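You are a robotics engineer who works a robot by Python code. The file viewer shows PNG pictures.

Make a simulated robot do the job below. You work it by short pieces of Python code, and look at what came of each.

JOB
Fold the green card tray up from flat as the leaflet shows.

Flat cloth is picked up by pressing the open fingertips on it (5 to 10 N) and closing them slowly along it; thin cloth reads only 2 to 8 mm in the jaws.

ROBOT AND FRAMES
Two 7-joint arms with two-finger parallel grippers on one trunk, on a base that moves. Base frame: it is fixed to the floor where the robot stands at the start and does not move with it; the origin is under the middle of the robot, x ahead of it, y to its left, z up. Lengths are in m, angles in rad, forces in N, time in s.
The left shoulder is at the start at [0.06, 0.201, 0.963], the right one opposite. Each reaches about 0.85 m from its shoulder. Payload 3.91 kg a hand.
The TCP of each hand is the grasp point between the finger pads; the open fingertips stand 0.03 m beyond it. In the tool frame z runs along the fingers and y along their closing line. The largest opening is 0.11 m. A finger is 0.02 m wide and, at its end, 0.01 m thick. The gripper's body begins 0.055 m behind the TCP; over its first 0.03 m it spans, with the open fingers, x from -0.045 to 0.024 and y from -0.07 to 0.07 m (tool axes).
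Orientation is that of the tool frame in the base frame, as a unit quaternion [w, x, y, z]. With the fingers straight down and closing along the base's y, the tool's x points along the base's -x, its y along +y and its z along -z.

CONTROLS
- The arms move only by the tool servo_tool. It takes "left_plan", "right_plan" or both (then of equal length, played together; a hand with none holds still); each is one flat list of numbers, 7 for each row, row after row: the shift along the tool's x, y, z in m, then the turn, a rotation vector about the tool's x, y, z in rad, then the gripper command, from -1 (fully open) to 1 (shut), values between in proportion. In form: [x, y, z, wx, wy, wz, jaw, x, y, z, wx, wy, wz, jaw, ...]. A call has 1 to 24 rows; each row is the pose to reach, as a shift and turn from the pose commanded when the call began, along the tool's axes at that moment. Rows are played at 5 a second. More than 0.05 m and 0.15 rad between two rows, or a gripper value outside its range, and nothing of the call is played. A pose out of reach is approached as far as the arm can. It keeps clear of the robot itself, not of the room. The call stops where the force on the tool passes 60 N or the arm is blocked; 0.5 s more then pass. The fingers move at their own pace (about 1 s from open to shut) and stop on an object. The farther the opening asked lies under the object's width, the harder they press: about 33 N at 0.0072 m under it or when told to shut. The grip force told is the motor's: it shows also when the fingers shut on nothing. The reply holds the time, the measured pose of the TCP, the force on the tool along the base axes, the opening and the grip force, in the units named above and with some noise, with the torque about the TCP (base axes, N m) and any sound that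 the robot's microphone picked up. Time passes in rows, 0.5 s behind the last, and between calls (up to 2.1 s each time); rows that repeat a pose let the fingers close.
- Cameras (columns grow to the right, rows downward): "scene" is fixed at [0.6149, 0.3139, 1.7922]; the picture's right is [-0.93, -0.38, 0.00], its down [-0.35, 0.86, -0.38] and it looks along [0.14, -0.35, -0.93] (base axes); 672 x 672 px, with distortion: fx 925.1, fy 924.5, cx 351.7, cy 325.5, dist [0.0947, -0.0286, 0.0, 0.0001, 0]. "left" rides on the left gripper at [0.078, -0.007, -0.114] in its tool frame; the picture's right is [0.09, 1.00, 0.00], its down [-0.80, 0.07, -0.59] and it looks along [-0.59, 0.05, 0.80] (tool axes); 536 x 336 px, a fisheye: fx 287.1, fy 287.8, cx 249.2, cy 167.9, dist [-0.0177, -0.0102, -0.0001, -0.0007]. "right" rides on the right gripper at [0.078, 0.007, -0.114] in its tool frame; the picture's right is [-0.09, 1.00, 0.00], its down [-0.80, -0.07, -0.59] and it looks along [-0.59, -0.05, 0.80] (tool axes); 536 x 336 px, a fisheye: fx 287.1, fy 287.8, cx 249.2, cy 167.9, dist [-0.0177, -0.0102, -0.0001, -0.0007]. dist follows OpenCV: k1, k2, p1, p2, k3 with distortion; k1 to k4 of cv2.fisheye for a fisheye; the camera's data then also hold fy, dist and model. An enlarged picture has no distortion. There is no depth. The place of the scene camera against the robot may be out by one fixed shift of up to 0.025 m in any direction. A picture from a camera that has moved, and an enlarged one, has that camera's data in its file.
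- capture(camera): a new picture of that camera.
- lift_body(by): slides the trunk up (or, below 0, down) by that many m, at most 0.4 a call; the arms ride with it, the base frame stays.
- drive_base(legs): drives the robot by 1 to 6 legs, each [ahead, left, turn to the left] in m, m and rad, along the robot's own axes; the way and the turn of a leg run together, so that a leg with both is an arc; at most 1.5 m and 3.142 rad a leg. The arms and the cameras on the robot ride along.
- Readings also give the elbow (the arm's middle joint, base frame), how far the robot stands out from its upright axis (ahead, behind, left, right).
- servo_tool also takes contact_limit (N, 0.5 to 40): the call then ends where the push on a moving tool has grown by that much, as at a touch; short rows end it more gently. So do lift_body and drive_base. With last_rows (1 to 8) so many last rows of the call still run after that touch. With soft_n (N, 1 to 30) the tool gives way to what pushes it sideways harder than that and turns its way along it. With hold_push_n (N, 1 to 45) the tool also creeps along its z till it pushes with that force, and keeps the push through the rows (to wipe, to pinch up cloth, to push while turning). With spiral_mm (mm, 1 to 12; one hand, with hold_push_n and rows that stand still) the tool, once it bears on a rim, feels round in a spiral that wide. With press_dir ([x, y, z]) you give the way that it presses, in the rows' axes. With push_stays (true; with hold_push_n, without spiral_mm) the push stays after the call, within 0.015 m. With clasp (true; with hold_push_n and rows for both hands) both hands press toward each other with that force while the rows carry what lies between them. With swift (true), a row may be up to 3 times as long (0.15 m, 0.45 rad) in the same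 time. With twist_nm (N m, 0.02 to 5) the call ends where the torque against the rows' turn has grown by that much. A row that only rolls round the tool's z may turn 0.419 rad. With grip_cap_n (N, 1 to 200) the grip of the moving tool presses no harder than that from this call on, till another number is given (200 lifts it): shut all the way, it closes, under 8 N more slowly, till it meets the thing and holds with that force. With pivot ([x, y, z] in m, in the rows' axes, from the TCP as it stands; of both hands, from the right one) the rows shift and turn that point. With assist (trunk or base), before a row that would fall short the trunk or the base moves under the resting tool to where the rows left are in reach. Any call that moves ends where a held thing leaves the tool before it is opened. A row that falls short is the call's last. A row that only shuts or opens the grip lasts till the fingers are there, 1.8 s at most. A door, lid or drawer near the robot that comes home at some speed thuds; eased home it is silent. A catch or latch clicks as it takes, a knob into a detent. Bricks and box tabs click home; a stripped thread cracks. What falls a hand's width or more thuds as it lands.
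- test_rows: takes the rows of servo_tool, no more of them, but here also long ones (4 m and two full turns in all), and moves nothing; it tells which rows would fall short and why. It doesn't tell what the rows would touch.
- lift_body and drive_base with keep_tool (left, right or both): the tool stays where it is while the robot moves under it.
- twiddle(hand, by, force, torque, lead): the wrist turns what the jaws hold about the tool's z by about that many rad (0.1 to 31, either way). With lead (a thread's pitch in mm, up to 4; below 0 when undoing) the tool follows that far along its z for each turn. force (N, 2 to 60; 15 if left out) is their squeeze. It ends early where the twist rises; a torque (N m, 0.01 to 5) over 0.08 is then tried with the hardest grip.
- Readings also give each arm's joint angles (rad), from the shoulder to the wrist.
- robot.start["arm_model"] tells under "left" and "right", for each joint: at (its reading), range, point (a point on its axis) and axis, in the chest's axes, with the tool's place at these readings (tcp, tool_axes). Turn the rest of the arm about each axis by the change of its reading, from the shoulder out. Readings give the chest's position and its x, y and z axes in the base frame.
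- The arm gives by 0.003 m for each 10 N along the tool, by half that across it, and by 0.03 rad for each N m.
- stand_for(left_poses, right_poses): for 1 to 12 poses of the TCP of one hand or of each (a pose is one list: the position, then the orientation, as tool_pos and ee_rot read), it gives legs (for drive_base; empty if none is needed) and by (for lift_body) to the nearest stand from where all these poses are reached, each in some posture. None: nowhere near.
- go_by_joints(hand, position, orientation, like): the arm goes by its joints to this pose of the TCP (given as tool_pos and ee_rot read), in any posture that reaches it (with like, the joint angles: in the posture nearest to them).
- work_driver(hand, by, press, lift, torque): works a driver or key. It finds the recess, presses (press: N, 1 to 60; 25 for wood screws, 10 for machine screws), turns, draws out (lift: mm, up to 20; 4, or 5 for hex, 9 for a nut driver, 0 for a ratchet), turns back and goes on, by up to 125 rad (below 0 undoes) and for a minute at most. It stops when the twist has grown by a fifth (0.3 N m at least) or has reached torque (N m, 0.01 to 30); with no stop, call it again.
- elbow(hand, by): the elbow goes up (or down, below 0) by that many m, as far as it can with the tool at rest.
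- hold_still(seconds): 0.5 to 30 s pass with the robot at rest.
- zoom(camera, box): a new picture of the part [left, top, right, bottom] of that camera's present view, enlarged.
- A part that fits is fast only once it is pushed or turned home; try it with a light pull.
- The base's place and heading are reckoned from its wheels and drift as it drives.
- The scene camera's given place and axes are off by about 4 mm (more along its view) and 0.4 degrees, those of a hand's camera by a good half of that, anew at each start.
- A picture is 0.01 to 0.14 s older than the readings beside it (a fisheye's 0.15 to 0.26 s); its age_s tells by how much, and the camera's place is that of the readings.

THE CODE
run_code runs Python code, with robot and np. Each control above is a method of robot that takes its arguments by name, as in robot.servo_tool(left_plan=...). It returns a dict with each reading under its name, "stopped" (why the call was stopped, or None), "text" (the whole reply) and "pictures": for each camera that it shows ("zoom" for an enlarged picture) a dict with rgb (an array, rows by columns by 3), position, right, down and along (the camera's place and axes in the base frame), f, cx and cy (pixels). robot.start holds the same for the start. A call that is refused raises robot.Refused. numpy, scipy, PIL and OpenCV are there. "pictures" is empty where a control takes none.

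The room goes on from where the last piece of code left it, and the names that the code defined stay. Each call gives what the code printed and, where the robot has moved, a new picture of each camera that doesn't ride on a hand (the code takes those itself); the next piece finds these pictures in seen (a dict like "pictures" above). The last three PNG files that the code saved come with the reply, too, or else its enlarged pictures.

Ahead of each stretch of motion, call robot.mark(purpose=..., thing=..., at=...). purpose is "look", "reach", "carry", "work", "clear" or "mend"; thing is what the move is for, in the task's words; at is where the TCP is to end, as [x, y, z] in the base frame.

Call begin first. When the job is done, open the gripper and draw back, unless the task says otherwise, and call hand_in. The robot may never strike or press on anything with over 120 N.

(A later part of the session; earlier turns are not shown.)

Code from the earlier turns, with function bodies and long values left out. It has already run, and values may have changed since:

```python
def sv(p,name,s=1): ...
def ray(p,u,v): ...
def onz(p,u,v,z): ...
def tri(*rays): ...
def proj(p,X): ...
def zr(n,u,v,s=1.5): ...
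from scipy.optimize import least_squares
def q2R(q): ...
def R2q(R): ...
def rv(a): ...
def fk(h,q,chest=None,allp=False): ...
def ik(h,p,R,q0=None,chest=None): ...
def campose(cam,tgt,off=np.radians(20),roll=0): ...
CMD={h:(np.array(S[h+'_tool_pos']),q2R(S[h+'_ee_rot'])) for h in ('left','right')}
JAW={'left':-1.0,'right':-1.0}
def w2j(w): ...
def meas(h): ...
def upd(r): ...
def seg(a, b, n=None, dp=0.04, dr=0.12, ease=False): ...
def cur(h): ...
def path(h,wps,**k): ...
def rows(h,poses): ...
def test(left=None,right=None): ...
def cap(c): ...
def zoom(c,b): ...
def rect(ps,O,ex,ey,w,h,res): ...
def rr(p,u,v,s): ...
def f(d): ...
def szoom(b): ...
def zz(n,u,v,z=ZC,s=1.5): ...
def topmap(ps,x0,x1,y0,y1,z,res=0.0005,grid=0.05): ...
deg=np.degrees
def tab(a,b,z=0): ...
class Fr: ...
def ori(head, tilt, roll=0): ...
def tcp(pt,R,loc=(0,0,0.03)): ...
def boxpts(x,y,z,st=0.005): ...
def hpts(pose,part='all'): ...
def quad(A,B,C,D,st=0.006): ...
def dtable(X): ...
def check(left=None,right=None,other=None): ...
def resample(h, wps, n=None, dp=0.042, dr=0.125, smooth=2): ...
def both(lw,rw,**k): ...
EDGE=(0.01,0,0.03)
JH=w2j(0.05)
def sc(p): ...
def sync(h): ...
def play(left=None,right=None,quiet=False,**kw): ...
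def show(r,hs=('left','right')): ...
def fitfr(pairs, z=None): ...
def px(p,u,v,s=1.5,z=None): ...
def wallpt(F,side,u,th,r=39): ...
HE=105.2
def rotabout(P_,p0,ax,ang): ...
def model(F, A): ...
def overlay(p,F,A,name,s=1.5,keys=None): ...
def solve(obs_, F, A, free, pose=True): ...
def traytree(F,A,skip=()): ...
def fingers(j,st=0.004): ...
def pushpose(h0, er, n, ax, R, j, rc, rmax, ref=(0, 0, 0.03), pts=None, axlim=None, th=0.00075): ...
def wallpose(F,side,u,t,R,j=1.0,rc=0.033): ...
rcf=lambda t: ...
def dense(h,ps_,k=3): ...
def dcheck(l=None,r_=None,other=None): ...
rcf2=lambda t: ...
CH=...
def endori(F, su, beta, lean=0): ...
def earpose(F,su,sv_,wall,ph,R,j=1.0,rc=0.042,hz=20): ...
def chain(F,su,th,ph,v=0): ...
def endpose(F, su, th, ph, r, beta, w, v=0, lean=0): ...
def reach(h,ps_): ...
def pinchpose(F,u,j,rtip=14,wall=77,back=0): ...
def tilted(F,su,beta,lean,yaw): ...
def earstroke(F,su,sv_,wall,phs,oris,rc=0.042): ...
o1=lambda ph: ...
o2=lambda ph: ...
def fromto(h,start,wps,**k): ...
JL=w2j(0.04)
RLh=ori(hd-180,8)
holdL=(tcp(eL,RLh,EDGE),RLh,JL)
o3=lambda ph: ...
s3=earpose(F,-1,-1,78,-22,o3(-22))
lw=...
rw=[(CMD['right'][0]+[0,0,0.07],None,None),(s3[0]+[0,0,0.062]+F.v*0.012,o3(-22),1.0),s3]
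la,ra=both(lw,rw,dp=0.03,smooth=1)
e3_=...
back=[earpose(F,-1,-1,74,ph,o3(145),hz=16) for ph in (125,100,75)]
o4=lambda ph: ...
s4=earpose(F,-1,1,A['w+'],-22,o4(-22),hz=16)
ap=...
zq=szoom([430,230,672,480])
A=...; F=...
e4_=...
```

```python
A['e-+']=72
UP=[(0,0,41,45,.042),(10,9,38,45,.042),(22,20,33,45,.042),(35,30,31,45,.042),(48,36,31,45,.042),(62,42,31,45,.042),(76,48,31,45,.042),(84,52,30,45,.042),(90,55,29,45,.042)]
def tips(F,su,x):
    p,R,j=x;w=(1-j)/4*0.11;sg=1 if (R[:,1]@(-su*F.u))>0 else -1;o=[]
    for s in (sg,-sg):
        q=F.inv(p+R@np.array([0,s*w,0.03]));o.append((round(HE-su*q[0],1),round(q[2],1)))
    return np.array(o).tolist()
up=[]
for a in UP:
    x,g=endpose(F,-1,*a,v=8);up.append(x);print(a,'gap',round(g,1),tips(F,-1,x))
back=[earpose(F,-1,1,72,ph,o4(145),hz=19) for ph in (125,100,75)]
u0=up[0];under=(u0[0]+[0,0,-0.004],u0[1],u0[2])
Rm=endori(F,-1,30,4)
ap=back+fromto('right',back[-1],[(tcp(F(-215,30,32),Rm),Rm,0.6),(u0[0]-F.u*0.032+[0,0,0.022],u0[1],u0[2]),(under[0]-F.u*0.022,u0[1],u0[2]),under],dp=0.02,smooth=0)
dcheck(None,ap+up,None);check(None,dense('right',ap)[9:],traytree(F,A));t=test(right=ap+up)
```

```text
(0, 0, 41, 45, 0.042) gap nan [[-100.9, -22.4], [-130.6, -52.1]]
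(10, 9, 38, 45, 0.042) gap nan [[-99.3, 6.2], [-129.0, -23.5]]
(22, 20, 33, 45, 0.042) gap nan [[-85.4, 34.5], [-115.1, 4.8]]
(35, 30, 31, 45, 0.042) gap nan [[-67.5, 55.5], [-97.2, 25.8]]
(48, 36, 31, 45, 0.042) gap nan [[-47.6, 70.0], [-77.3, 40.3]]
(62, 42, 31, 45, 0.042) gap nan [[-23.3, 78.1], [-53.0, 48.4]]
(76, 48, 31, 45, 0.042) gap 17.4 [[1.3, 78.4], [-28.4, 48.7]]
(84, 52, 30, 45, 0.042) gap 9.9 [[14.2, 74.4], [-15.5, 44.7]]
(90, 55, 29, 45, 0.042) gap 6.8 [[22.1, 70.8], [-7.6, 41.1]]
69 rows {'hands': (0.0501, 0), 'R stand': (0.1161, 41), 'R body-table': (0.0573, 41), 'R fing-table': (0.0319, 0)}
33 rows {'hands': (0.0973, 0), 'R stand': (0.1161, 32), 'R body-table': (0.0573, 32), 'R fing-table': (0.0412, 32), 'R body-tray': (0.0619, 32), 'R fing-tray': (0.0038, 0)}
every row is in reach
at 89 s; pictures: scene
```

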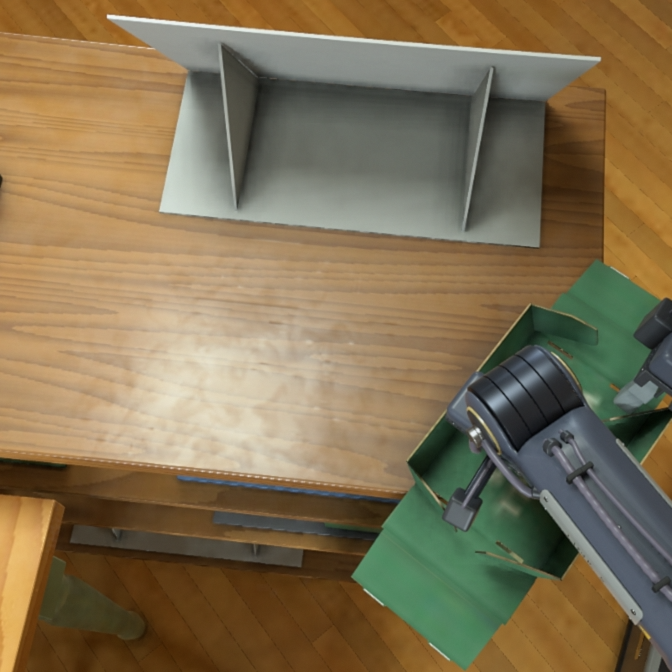

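```python
robot.mark(purpose='reach',thing='right end wall of the tray',at=[float(x) for x in under[0]])
r=play(right=ap,quiet=True)
print(tips(F,-1,(*meas('right'),JAW['right'])))
zq=szoom([430,230,672,480]);overlay(zq,F,A,'a.png')
robot.mark(purpose='work',thing='right end wall of the tray',at=[float(x) for x in up[-1][0]])
def fine(h,ps_,dp=0.014):
    return path(h,[(p,R,j) for p,R,j in ps_],dp=dp,dr=0.1)
r=play(right=fine('right',up[:5],0.016))
A.update({'n-':48,'s-':18,'f-':18})
overlay(cap('right'),F,A,'c.png',2)
zq=szoom([430,230,672,480]);overlay(zq,F,A,'b.png')
```

```text
off right [0.0012 0.0008 0.0016] 0.004
[[-99.8, -24.7], [-129.4, -54.5]]
  off right [0.002  0.0006 0.0003] 0.005
t 95.1 stopped: 
  left [0.5825, 0.049, 0.9126] F [-1.2, 0.8, 13.2] T [0.06, -0.01, -0.01] w 0.0397 g 0.1 q [-0.06  0.96  0.55  1.03 -0.63  1.41 -1.26]
  right [0.4954, -0.1531, 0.9581] F [-1.0, -0.4, 0.5] T [-0.02, 0.0, 0.05] w 0.042 g 0.0 q [ 0.08  0.37 -0.02  1.71  0.53  0.96 -0.14]
at 95 s; pictures: scene, a.png, c.png, b.png
```

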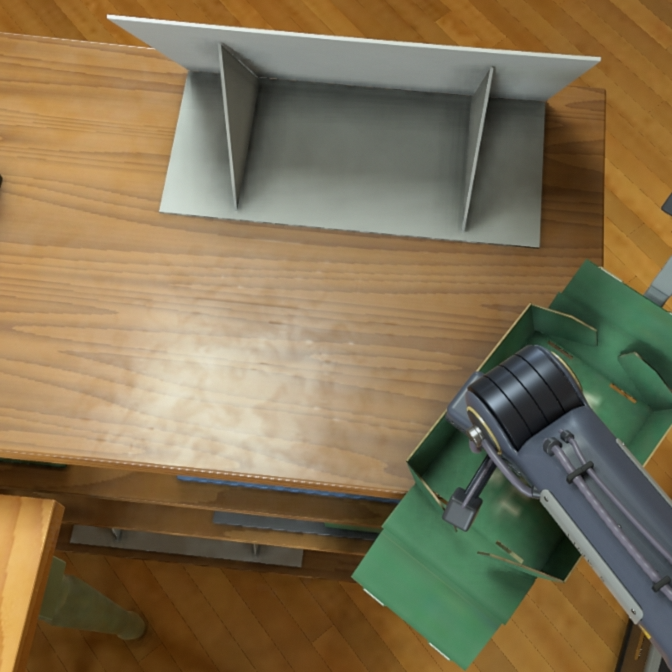

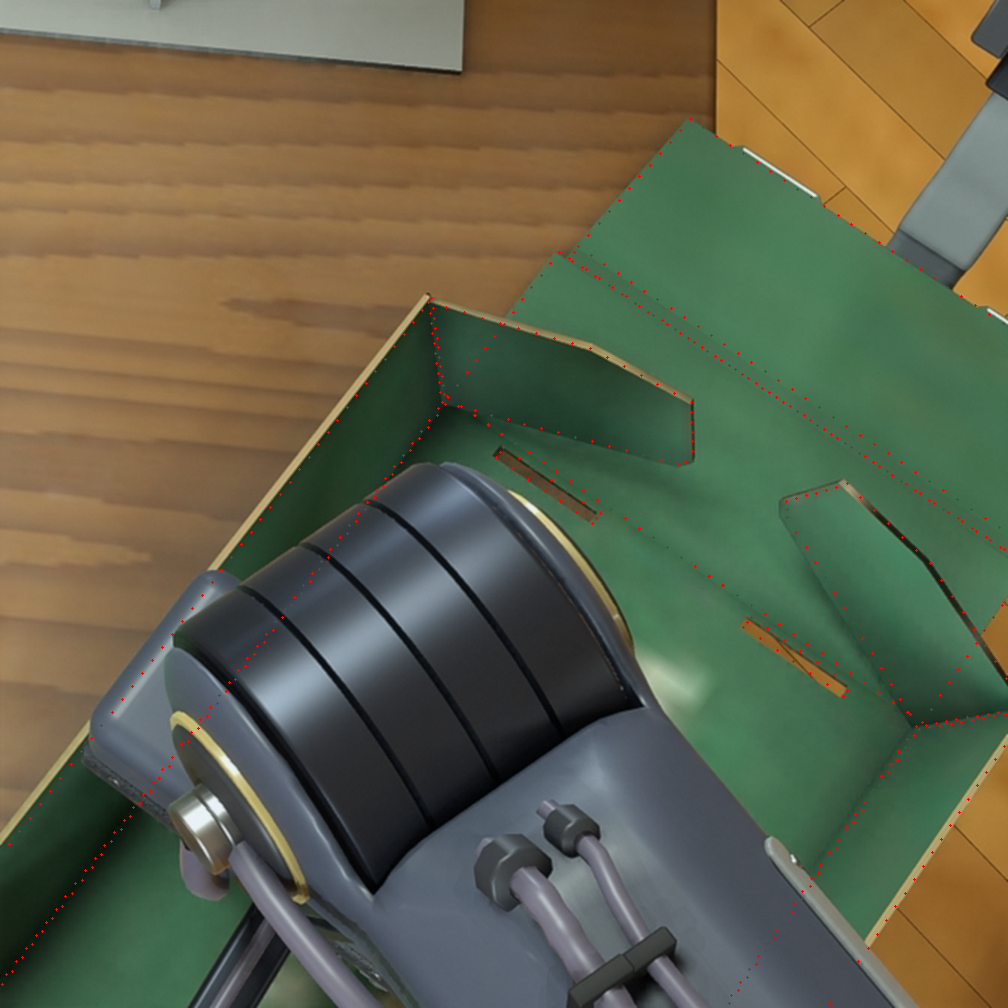

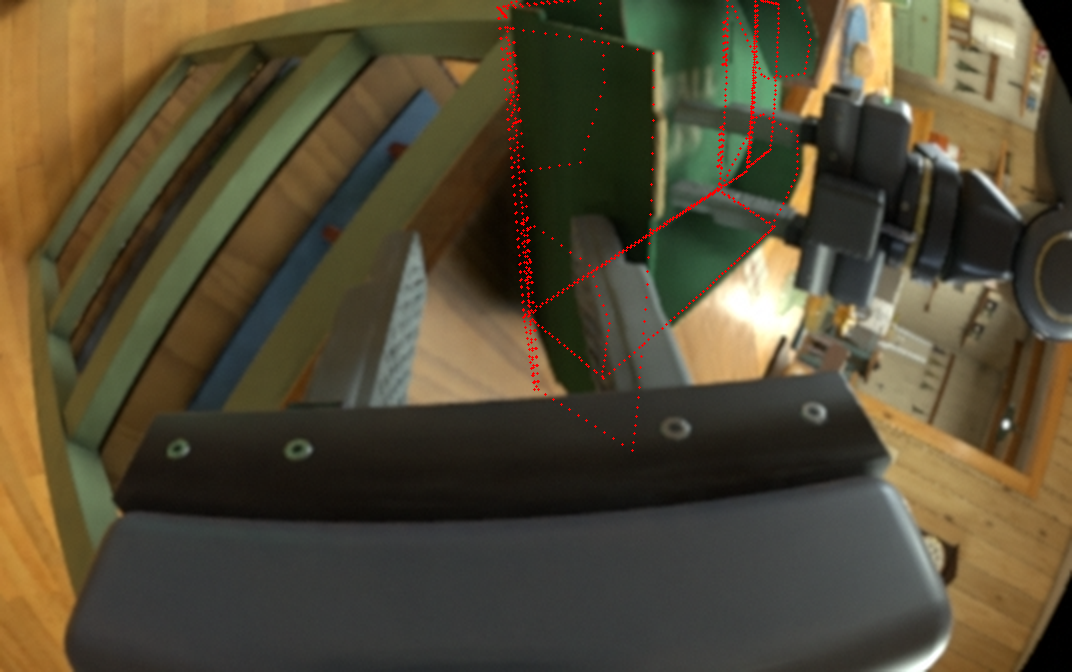

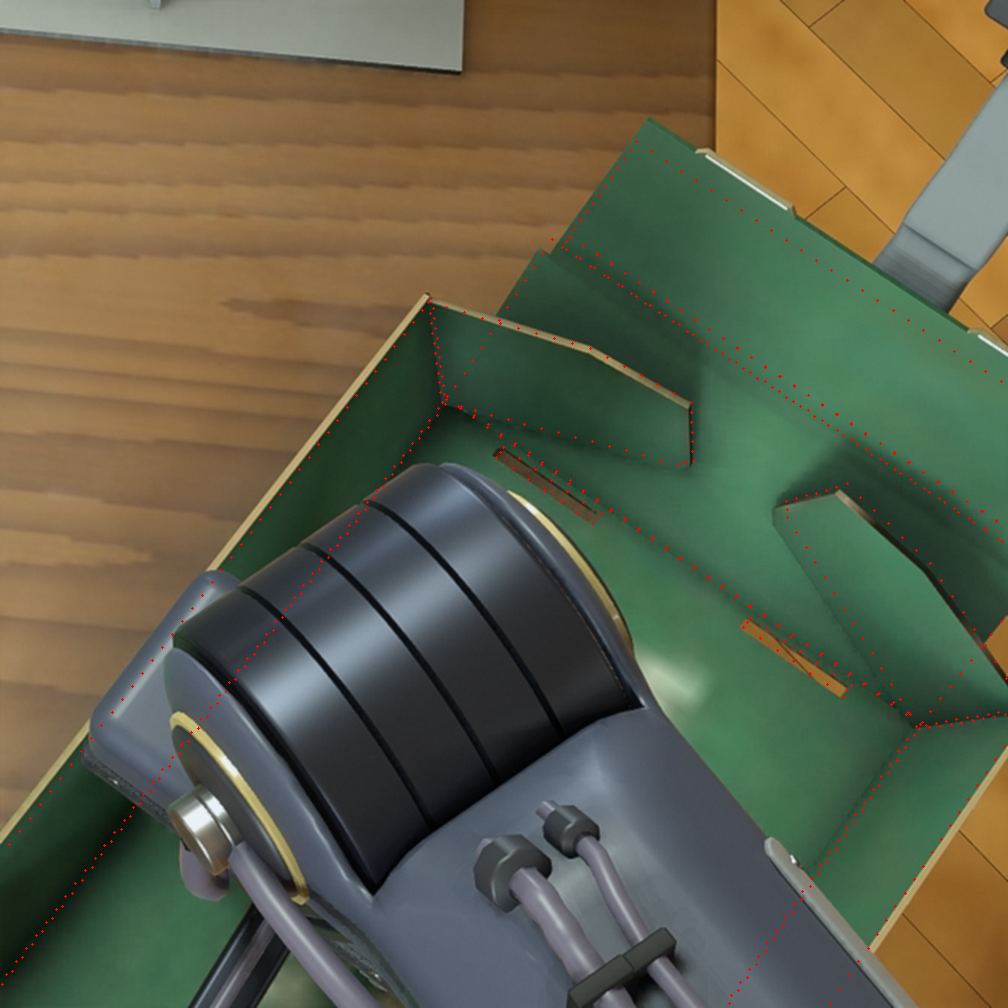

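```python
_,A1=solve([(zq,648,120,1.5,'f-',1),(zq,541,250,1.5,'n-',1)],F,A,['n-','f-'],pose=False)
r=play(right=fine('right',up[5:8],0.012),contact_limit=8)
print(tips(F,-1,(*meas('right'),JAW['right'])))
A.update({'n-':90,'s-':20,'f-':20,'e--':90,'e-+':90})
overlay(cap('right'),F,A,'c.png',2)
zq=szoom([490,260,672,450]);overlay(zq,F,A,'b.png')
```

```text
c [0.5527 0.0259 0.8815] h 74.16 ab 0.0622 -0.0635 {'n-': 57.3, 'f-': -5.9} res [0.6 0.2]
t 98.0 stopped: 
  left [0.5825, 0.049, 0.9126] F [-1.1, 0.0, 12.5] T [0.1, 0.02, -0.05] w 0.0397 g 0.0 q [-0.06  0.96  0.55  1.03 -0.63  1.41 -1.26]
  right [0.509, -0.0945, 0.9615] F [0.3, -0.7, 0.2] T [0.01, -0.03, 0.01] w 0.042 g 0.1 q [-0.03  0.43  0.02  1.69  0.52  0.86 -0.04]
[[13.5, 73.7], [-16.1, 43.9]]
at 98 s; pictures: scene, c.png, b.png
```

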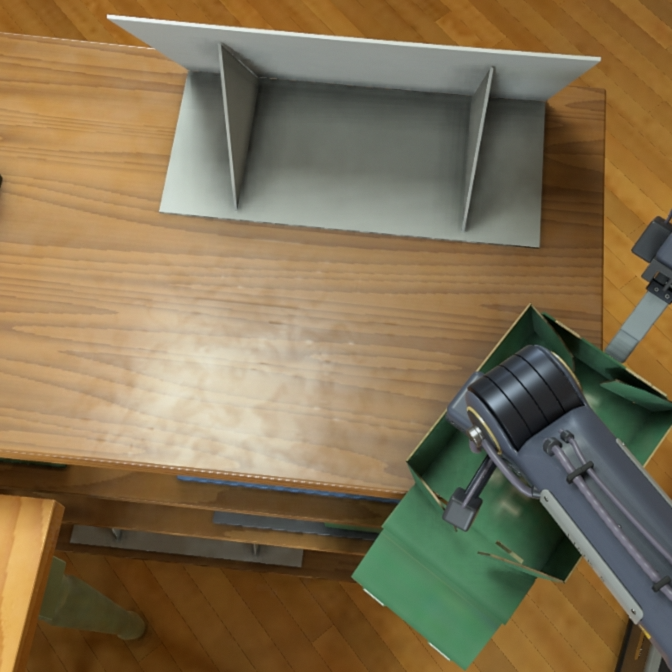

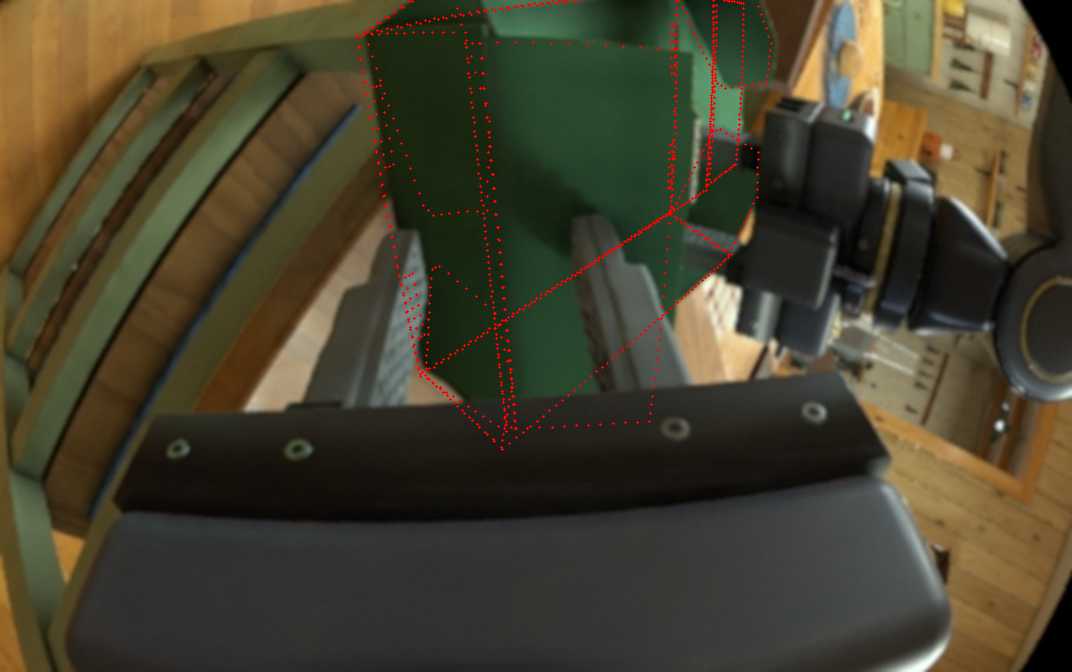

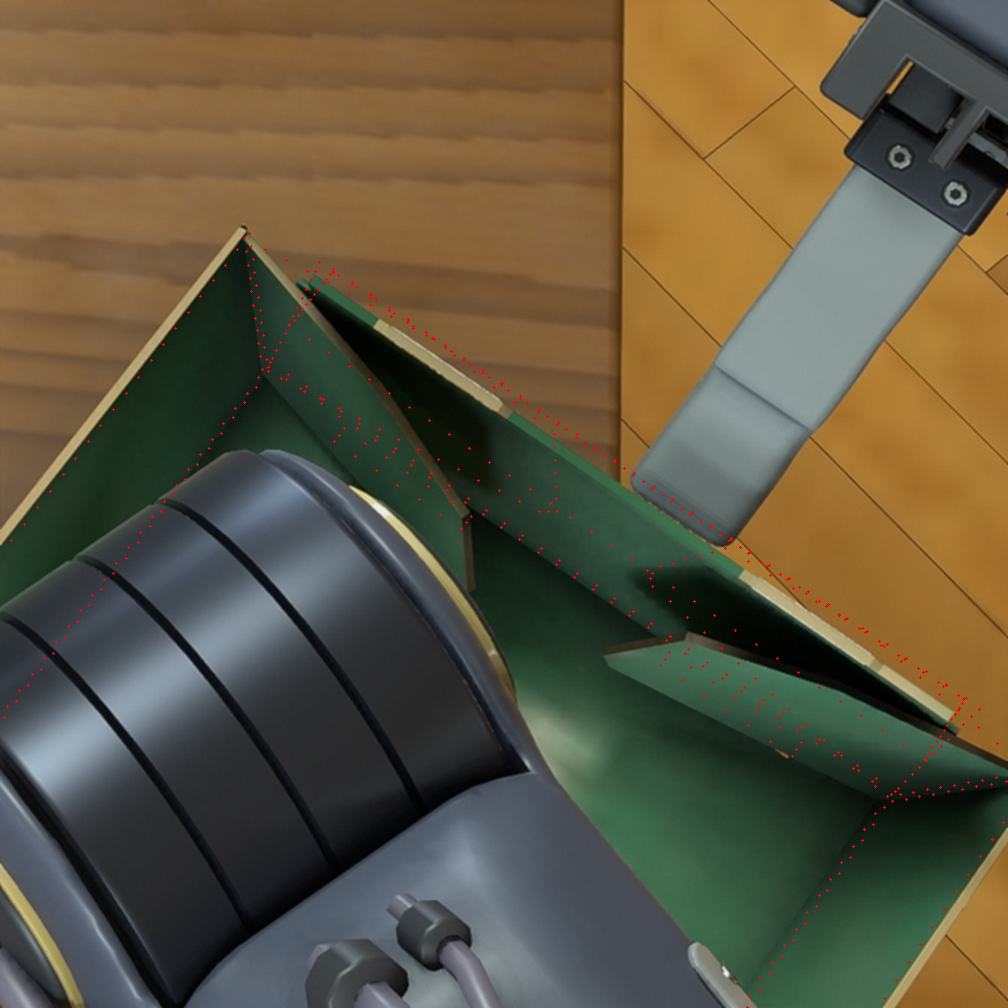

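```python
prr=cap('right')
def solve2(obs_,F,A,free,ties):
    def mk(x):
        A2=dict(A);A2.update(zip(free,x))
        for a,b in ties: A2[a]=A2[b]
        return A2
    def f(x):
        M=model(F,mk(x));e=[]
        for p,u_,v_,s,k,i in obs_:
            o,d=rr(p,u_,v_,s);e+=list(np.cross(M[k][i]-o,d)*1000)
        return np.array(e)
    s_=least_squares(f,[A.get(k,0) for k in free]);A2=mk(s_.x)
    print({k:round(float(A2[k]),1) for k in free},'res',np.linalg.norm(s_.fun.reshape(-1,3),axis=1).round(1));return A2
A1=solve2([(zq,314,284,1.5,'f-',1),(zq,953,728,1.5,'f-',2),(prr,692,54,2,'f-',2),(prr,482,24,2,'n-',2),(zq,465,517,1.5,'e--',3),(zq,689,639,1.5,'e-+',3),(zq,246,234,1.5,'w-',3)],F,A,['n-','f-','e--','e-+','w-'],[('s-','f-')])
back=[endpose(F,-1,*a,v=8)[0] for a in [(76,48,31,45,.042),(62,40,31,45,.042),(48,30,31,45,.042),(34,20,33,45,.042)]]
robot.mark(purpose='clear',thing='right end wall of the tray',at=[float(x) for x in back[-1][0]])
r=play(right=back)
A.update({'n-':45,'s-':3,'f-':3,'e--':76,'e-+':74})
zq=szoom([480,230,672,450]);overlay(zq,F,A,'b.png')
prr=cap('right');overlay(prr,F,A,'c.png',2)
```

```text
{'n-': 97.9, 'f-': 7.8, 'e--': 110.5, 'e-+': 106.8, 'w-': 72.9} res [0.8 0.8 0.5 1.2 0.3 1.4 0.6]
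  off right [-0.0048 -0.0004  0.0005] 0.01
t 99.2 stopped: 
  left [0.5825, 0.049, 0.9126] F [-0.8, 0.2, 13.4] T [0.04, -0.01, -0.01] w 0.0397 g 0.0 q [-0.06  0.95  0.55  1.03 -0.63  1.41 -1.26]
  right [0.4813, -0.18, 0.94] F [-0.2, 0.3, -0.6] T [0.02, -0.03, 0.0] w 0.042 g 0.1 q [ 0.13  0.36 -0.06  1.75  0.57  0.99 -0.26]
at 99 s; pictures: scene, b.png, c.png
```

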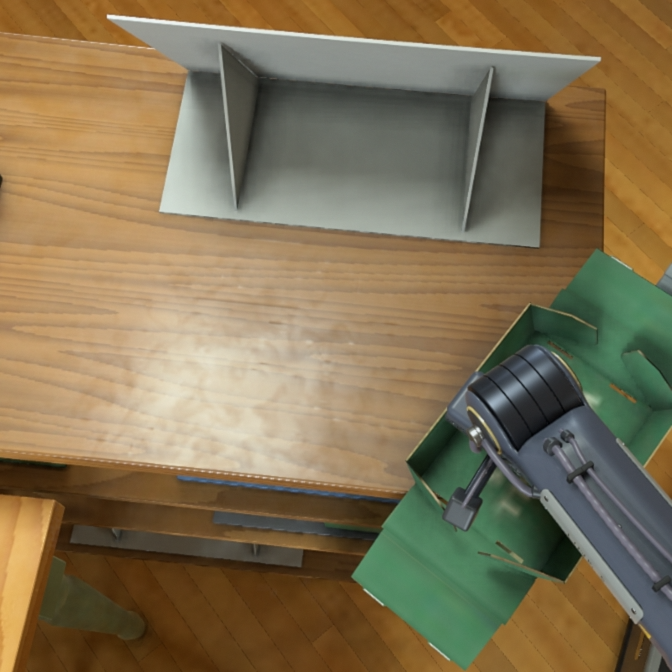

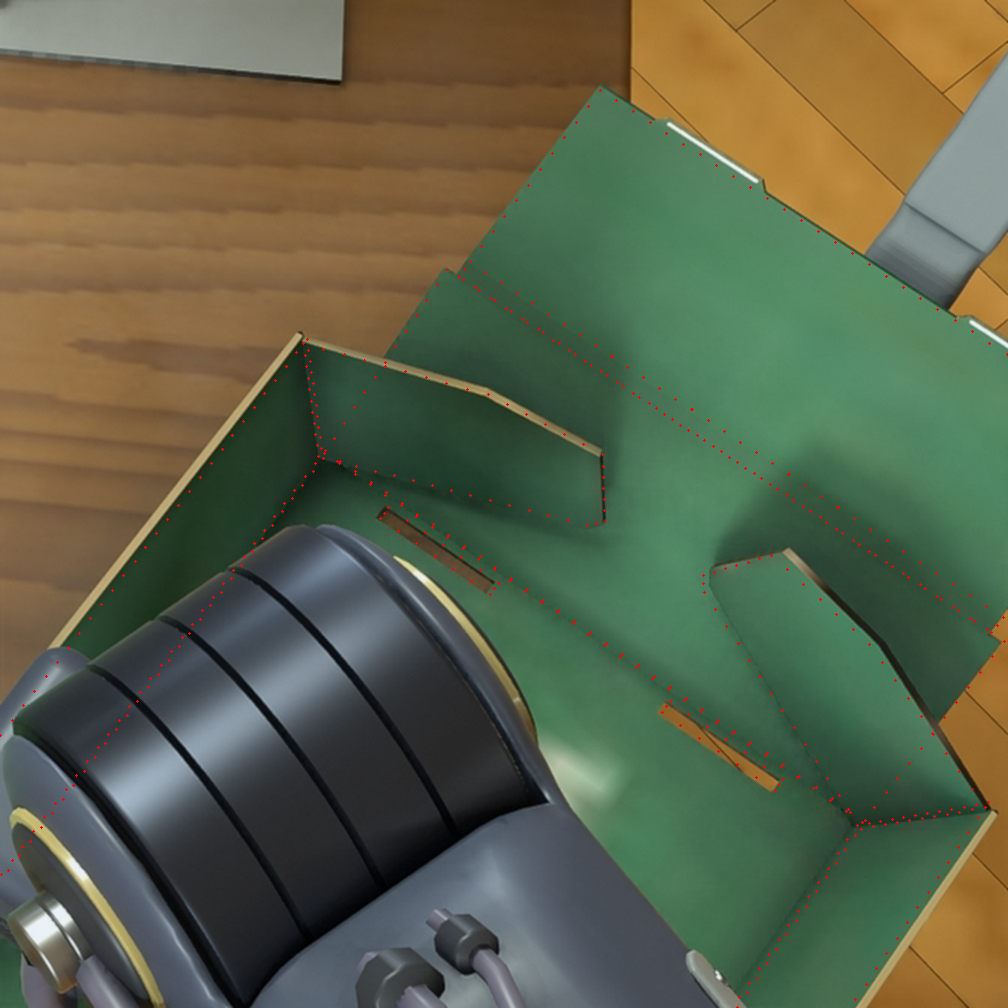

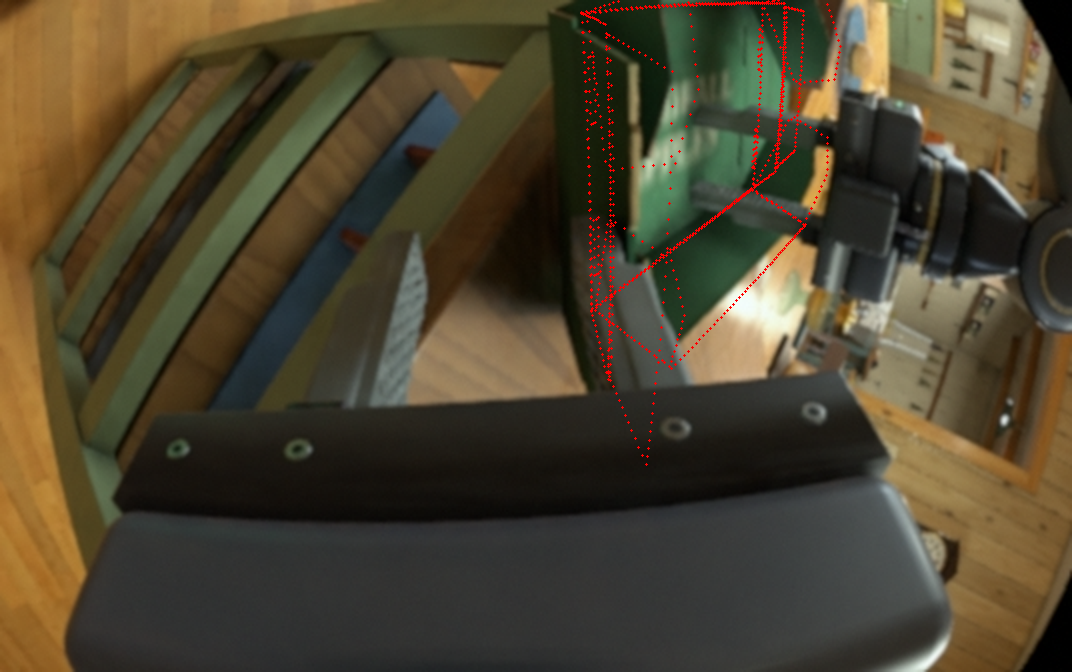

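```python
prr=cap('right');overlay(prr,F,A,'c.png',2)
A.update({'n-':46,'s-':3,'f-':3})
RRh=ori(deg(F.h),8);eR=F(-40,-14,0);holdR=(tcp(eR,RRh,EDGE),RRh,JH)
pR,RR_,_=cur('right')
Rm1=tilted(F,-1,28,0,-65)
rw=[(pR-RR_[:,2]*0.03-F.u*0.004,None,None),(tcp(F(-185,0,112),Rm1),Rm1,None),(tcp(F(-75,-12,100),tilted(F,-1,12,0,-15)),tilted(F,-1,12,0,-15),JH),(holdR[0]+[0,0,0.04],RRh,JH),(holdR[0]+[0,0,0.003],RRh,JH)]
UPL=[(0,0,41,42,.016,15,16),(11,5,38,42,.016,15,15),(25,10,35,44,.026,14,12),(42,13,35,45,.038,12,8),(58,15,36,45,.05,10,4),(74,16,37,45,.05,8,2),(86,16,38,44,.05,6,0),(95,17,38,42,.05,6,0)]
upL=[]
for a in UPL:
    x,g=endpose(F,1,*a[:5],v=a[5],lean=a[6]);upL.append(x);print(a,round(g,1),tips(F,1,x))
u0=upL[0];under=(u0[0]+[0,0,-0.004],u0[1],u0[2])
Rm=tilted(F,1,20,8,-135);Rm2=tilted(F,1,36,14,-100)
lw=[(CMD['left'][0]+[0,0,0.075],None,None),(tcp(F(130,0,78),Rm),Rm,None),(tcp(F(228,15,35),Rm2),Rm2,u0[2]),(u0[0]+F.u*0.022+[0,0,0.016],u0[1],u0[2]),(under[0]+F.u*0.018,u0[1],u0[2])]
la,ra=both(lw,rw,dp=0.03,smooth=1);la.append(under);ra.append(ra[-1])
dcheck(la,ra,traytree(F,A,skip=('base',)));reach('left',la+upL);t=test(la,ra);check(upL,[holdR])
```

```text
(0, 0, 41, 42, 0.016, 15, 16) nan [[-101.1, -25.3], [-113.0, -35.6]]
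(11, 5, 38, 42, 0.016, 15, 15) nan [[-100.3, 1.7], [-112.1, -8.7]]
(25, 10, 35, 44, 0.026, 14, 12) nan [[-89.7, 31.7], [-108.4, 14.1]]
(42, 13, 35, 45, 0.038, 12, 8) nan [[-71.2, 59.3], [-98.1, 32.7]]
(58, 15, 36, 45, 0.05, 10, 4) nan [[-48.6, 77.9], [-84.0, 42.6]]
(74, 16, 37, 45, 0.05, 8, 2) nan [[-21.9, 88.4], [-57.3, 53.1]]
(86, 16, 38, 44, 0.05, 6, 0) nan [[-1.3, 91.2], [-37.2, 56.5]]
(95, 17, 38, 42, 0.05, 6, 0) 28.1 [[14.6, 89.5], [-22.6, 56.1]]
54 rows {'hands': (0.1783, 0), 'L stand': (0.2045, 0), 'L body-table': (0.0893, 0), 'L fing-table': (0.0071, 0), 'L body-tray': (0.0406, 0), 'L fing-tray': (0.0032, 53), 'R stand': (0.0767, 26), 'R body-table': (0.0867, 50), 'R fing-table': (0.0045, 50), 'R body-tray': (0.038, 53), 'R fing-tray': (0.014, 0)}
  ik left max err 0.0 elbow min 0.76 j6 1.35 1.68 chair 0.005
every row is in reach
8 rows {'hands': (0.0818, 7), 'L stand': (0.3057, 7), 'L body-table': (0.14, 7), 'L fing-table': (0.071, 7), 'R stand': (0.1441, 0), 'R body-table': (0.0837, 0), 'R fing-table': (0.0015, 0)}
at 99 s; pictures: scene, c.png
```

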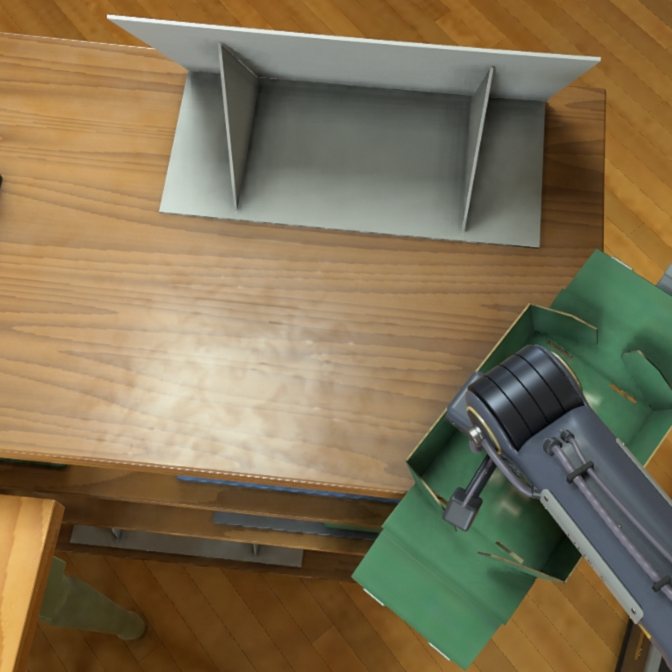

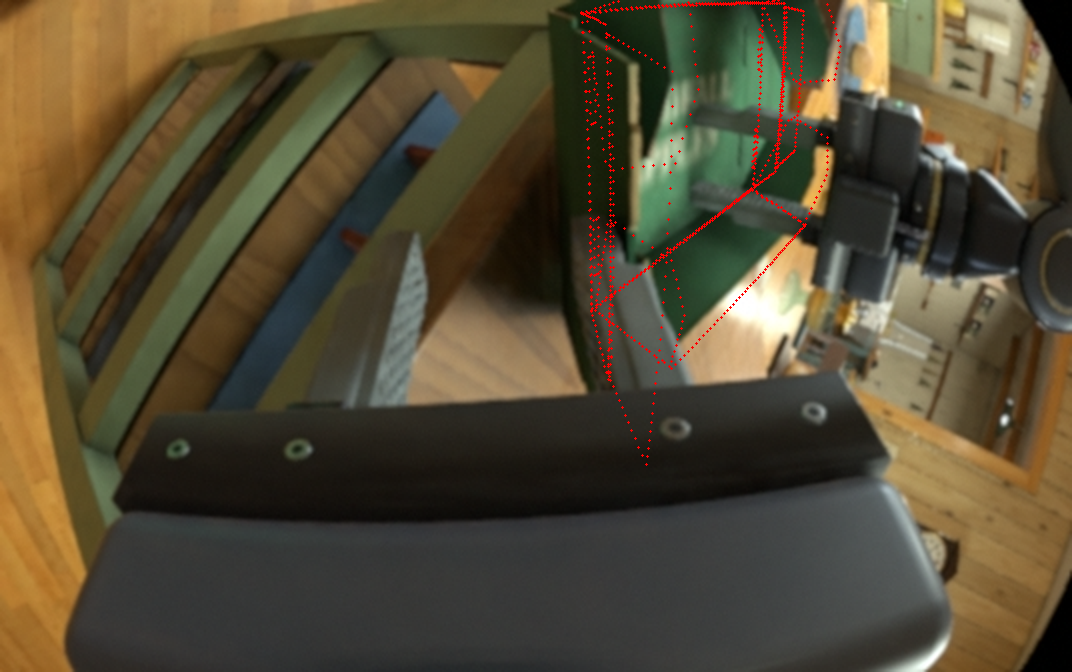

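```python
def settle(t=0.5):
    r=robot.hold_still(seconds=t);upd(r)
    for h in CMD: sync(h)
    return r
show(settle())
prr=cap('right');overlay(prr,F,A,'c.png',2)
UPL=[(0,0,41,38,.012,30,14),(11,5,38,39,.012,26,13),(25,10,35,42,.026,21,11),(42,13,35,45,.038,16,8),(58,15,36,45,.05,11,4),(74,16,37,45,.05,8,2),(86,16,38,44,.05,6,0),(95,17,38,42,.05,6,0)]
upL=[endpose(F,1,*a[:5],v=a[5],lean=a[6])[0] for a in UPL]
u0=upL[0];under=(u0[0]+[0,0,-0.005],u0[1],u0[2])
Rm=tilted(F,1,18,8,-135)
pR,RR_,_=cur('right')
rw[0]=(pR-RR_[:,2]*0.03-F.u*0.004,None,None)
lw=[(CMD['left'][0]+[0,0,0.075],None,None),(tcp(F(140,30,80),Rm),Rm,None),(under[0]+F.v*0.066+[0,0,0.05],u0[1],u0[2]),(under[0]+F.v*0.066+[0,0,-0.002],u0[1],u0[2])]
la,ra=both(lw,rw,dp=0.03,smooth=1);la+=[(under[0]+F.v*0.04,u0[1],u0[2]),(under[0]+F.v*0.015,u0[1],u0[2]),under];ra+=[ra[-1]]*3
dcheck(la,ra,traytree(F,A,skip=('base',)));print([round(CH.query(hpts(x))[0].min(),3) for x in la[-8:]+upL]);t=test(la,ra)
```

```text
t 99.7 stopped: 
  left [0.5825, 0.049, 0.9126] F [-1.0, 0.9, 14.0] T [0.11, 0.0, 0.0] w 0.0397 g 0.0 q [-0.06  0.95  0.55  1.03 -0.63  1.41 -1.26]
  right [0.4814, -0.1801, 0.9404] F [0.3, -1.2, 0.1] T [-0.03, -0.03, 0.03] w 0.042 g 0.1 q [ 0.13  0.36 -0.06  1.75  0.57  0.99 -0.26]
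60 rows {'hands': (0.1783, 0), 'L stand': (0.2046, 0), 'L body-table': (0.0896, 0), 'L fing-table': (0.0073, 0), 'L body-tray': (0.0408, 0), 'L fing-tray': (0.001, 54), 'R stand': (0.0767, 26), 'R body-table': (0.0867, 50), 'R fing-table': (0.0045, 50), 'R body-tray': (0.038, 59), 'R fing-tray': (0.0139, 0)}
[np.float64(0.12), np.float64(0.106), np.float64(0.098), np.float64(0.089), np.float64(0.08), np.float64(0.062), np.float64(0.043), np.float64(0.033), np.float64(0.035), np.float64(0.046), np.float64(0.061), np.float64(0.082), np.float64(0.104), np.float64(0.129), np.float64(0.147), np.float64(0.161)]
every row is in reach
at 100 s; pictures: scene, c.png
```

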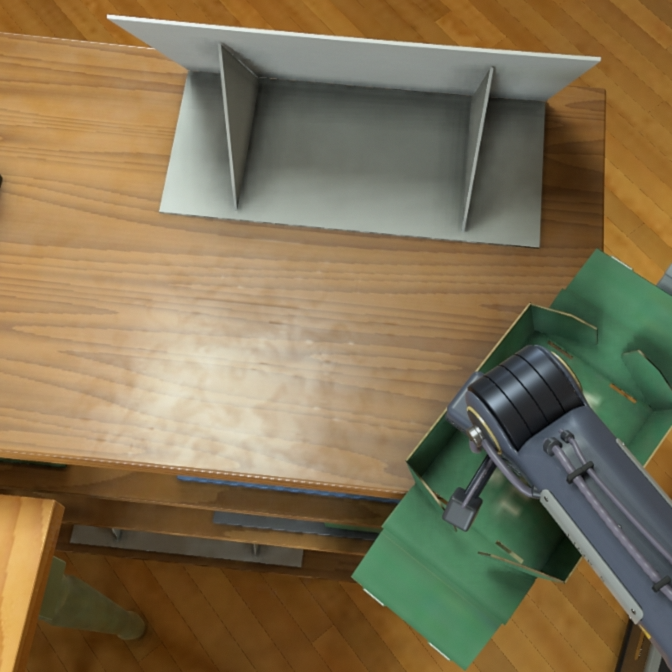

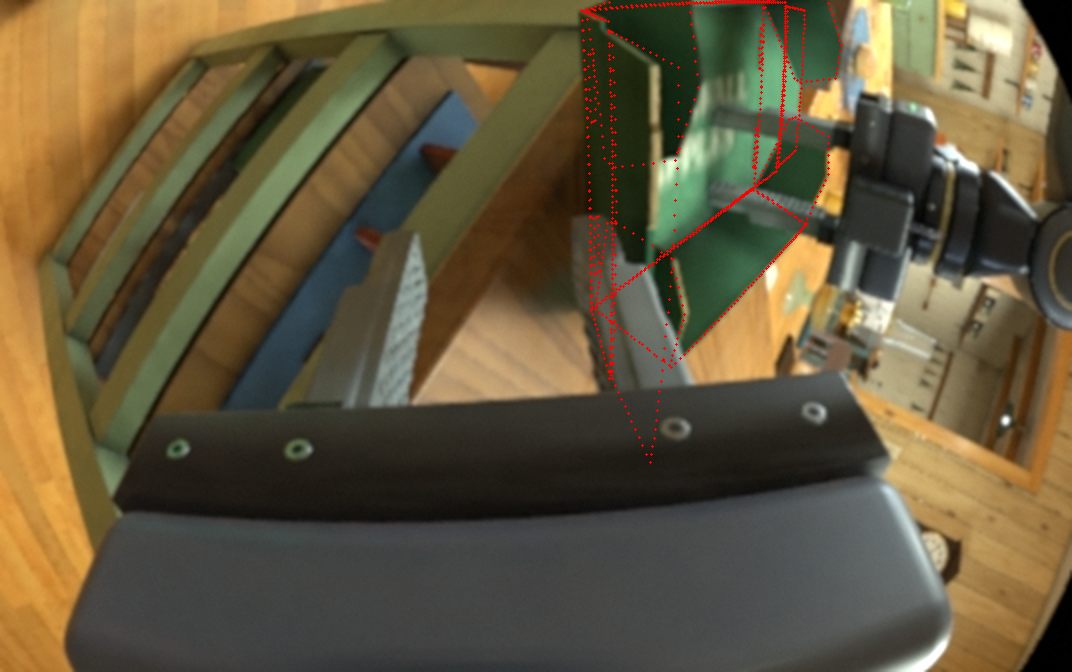

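```python
zq=szoom([480,230,672,450])
A=solve2([(prr,652,66,2,'f-',2),(zq,601,86,1.5,'f-',1),(zq,446,268,1.5,'n-',1)],F,A,['n-','f-'],[('s-','f-')])
under=(u0[0]+[0,0,-0.008]+F.u*0.002,u0[1],u0[2])
lw=[(CMD['left'][0]+[0,0,0.075],None,None),(tcp(F(140,30,80),Rm),Rm,None),(under[0]+F.v*0.066+[0,0,0.05],u0[1],u0[2]),(under[0]+F.v*0.066,u0[1],u0[2])]
rw[1]=(tcp(F(-185,0,120),Rm1),Rm1,None);rw[2]=(tcp(F(-75,-12,108),tilted(F,-1,12,0,-15)),tilted(F,-1,12,0,-15),JH)
la,ra=both(lw,rw,dp=0.03,smooth=1)
ins=[(under[0]+F.v*0.044,u0[1],u0[2]),(under[0]+F.v*0.02,u0[1],u0[2]),under]
dcheck(la+ins,ra,traytree(F,A,skip=('base',)))
robot.mark(purpose='reach',thing='left end wall (left hand) and floor of the tray (right hand)',at=[float(x) for x in under[0]])
r=play(la,ra,quiet=True)
r=play(right=[holdR]*4,hold_push_n=13,push_stays=True)
print(tips(F,1,(*meas('left'),JAW['left'])),tips(F,1,under))
overlay(cap('left'),F,A,'c.png',2)
zq=szoom([340,400,610,672]);overlay(zq,F,A,'a.png')
```

```text
{'n-': 45.2, 'f-': 0.5} res [0.4 0.8 0.3]
60 rows {'hands': (0.1783, 0), 'L stand': (0.2046, 0), 'L body-table': (0.0895, 0), 'L fing-table': (0.0073, 0), 'L body-tray': (0.0408, 0), 'L fing-tray': (0.0034, 58), 'R stand': (0.0738, 26), 'R body-table': (0.0867, 50), 'R fing-table': (0.0045, 50), 'R body-tray': (0.038, 59), 'R fing-tray': (0.0081, 0)}
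  off left [-0.0001  0.0004 -0.0038] 0.006
  off right [ 0.0033  0.0003 -0.0018] 0.004
t 105.8 stopped: 
  left [0.5196, 0.2761, 0.8609] F [0.0, 0.1, -0.4] T [-0.01, 0.0, 0.04] w 0.0121 g 0.0 q [ 0.65  0.71  0.46  1.38  0.06  1.19 -0.66]
  right [0.5584, -0.0108, 0.9133] F [3.8, -1.4, 12.9] T [-0.03, 0.15, 0.0] w 0.0492 g 0.1 q [-0.34  0.83  0.11  1.21 -0.31  1.17 -0.76]
[[-103.2, -39.8], [-112.6, -47.1]] [[-103.3, -35.8], [-112.7, -42.9]]
at 106 s; pictures: scene, c.png, a.png
```

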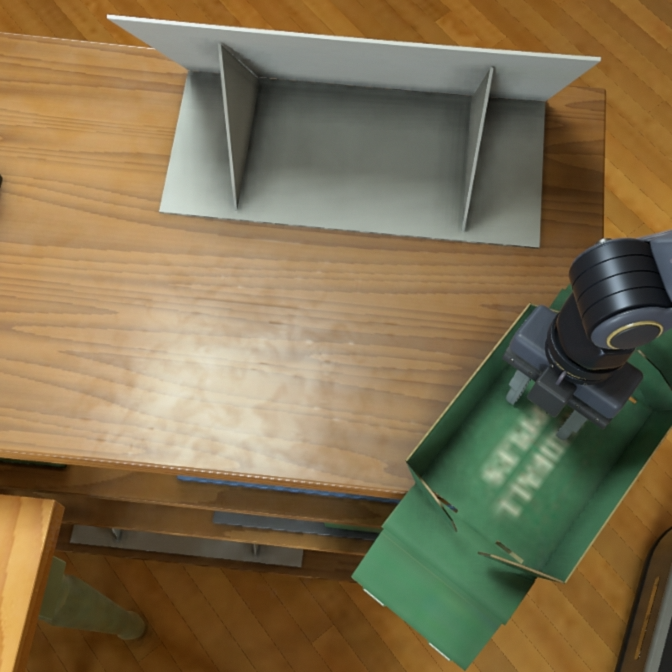

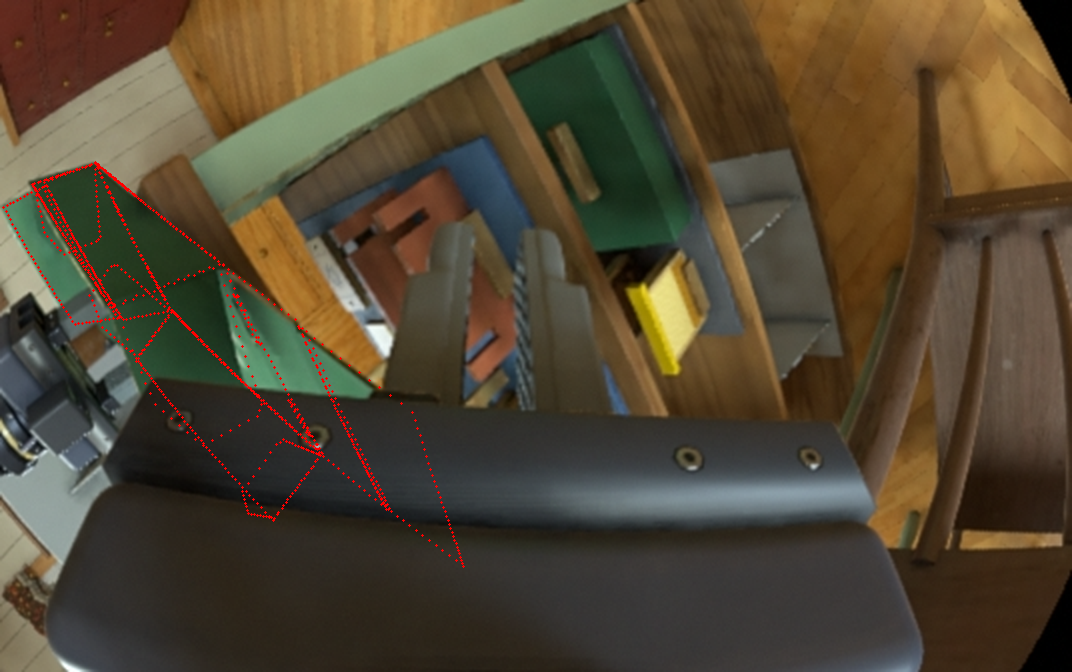

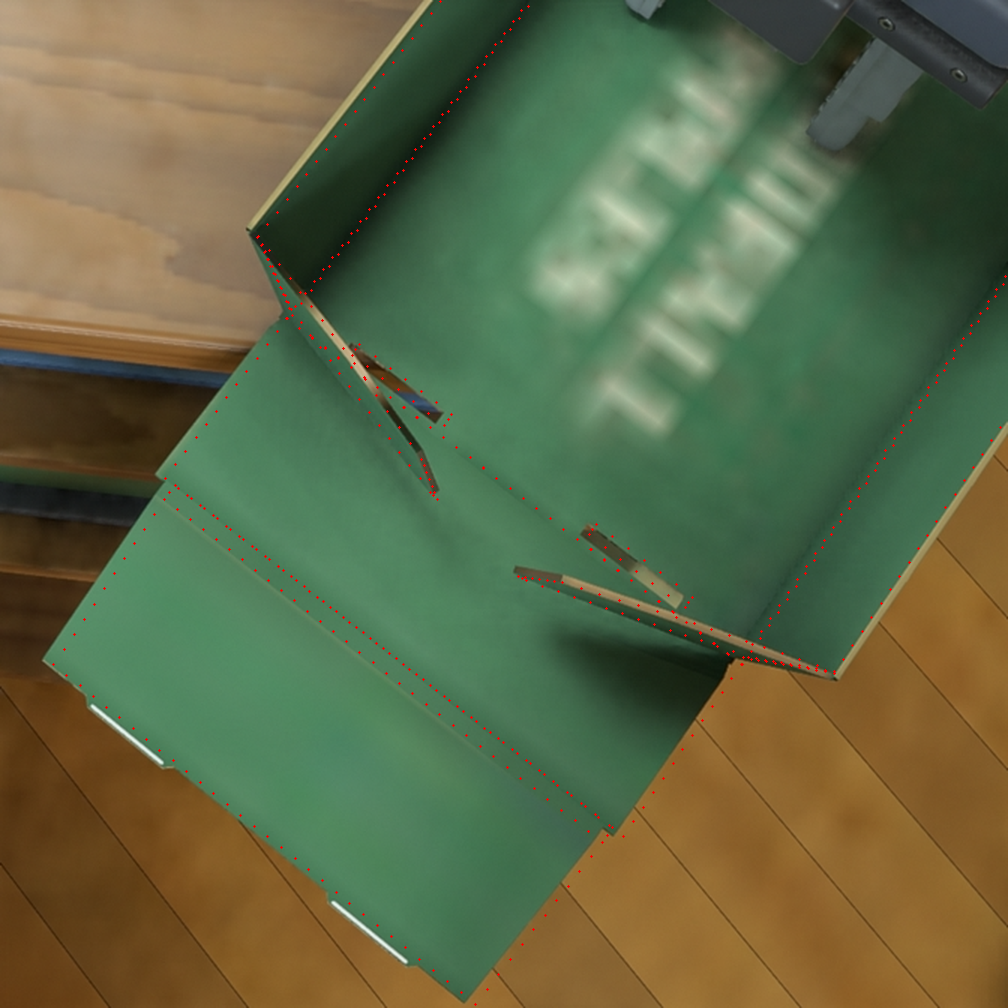

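```python
FR_=F
F,A=solve([(zq,43,660,1.5,'f+',1),(zq,465,1002,1.5,'f+',2),(zq,588,526,1.5,'slot++',0),(zq,684,598,1.5,'slot++',3),(zq,251,232,1.5,'w-',2),(zq,833,679,1.5,'w+',2),(zq,515,570,1.5,'e++',2),(zq,437,491,1.5,'e+-',2)],F,A,['w-','w+','e++','e+-'])
upL=[endpose(F,1,*a[:5],v=a[5],lean=a[6])[0] for a in UPL]
u0=upL[0];under=(u0[0]+[0,0,-0.008]+F.u*0.002,u0[1],u0[2])
ins=[(under[0]+F.v*0.044,u0[1],u0[2]),(under[0]+F.v*0.02,u0[1],u0[2]),under]
def fine2(h,ps_,dp=0.016,start=None):
    # subdivide; the jaw order changes only once per key pose
    o=[];a=start or cur(h)
    for b in ps_:
        o+=[(p,R,b[2]) for p,R,_ in seg(a,b,dp=dp,dr=0.1)];a=b
    return o
st=ins+fine2('left',upL[1:7],0.018,start=under)
robot.mark(purpose='work',thing='left end wall of the tray',at=[float(x) for x in upL[-1][0]])
r=play(left=st+[st[-1]]*2)
print(tips(F,1,(*meas('left'),JAW['left'])),tips(F,1,upL[6]))
A.update({'n+':86,'s+':8,'f+':8,'e++':88,'e+-':88})
pl=cap('left');overlay(pl,F,A,'c.png',2)
zq=szoom([380,420,600,640]);overlay(zq,F,A,'a.png')
```

```text
c [0.5536 0.0266 0.8815] h 73.72 ab 0.0633 -0.063 {'w-': 72.4, 'w+': 69.6, 'e++': 70.1, 'e+-': 73.8} res [0.5 0.4 0.6 0.2 0.4 0.5 0.3 0.1]
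t 109.5 stopped: 
  left [0.5878, 0.1661, 0.9766] F [0.1, 0.9, -0.2] T [0.02, 0.04, -0.03] w 0.0495 g 0.0 q [ 0.23  0.89  0.42  0.81  0.08  1.67 -0.17]
  right [0.5581, -0.0107, 0.9133] F [3.2, -0.3, 14.5] T [-0.02, 0.1, 0.03] w 0.0491 g 0.0 q [-0.34  0.83  0.11  1.2  -0.31  1.17 -0.76]
[[0.6, 91.0], [-35.3, 56.2]] [[-1.3, 91.2], [-37.2, 56.5]]
at 110 s; pictures: scene, c.png, a.png
```

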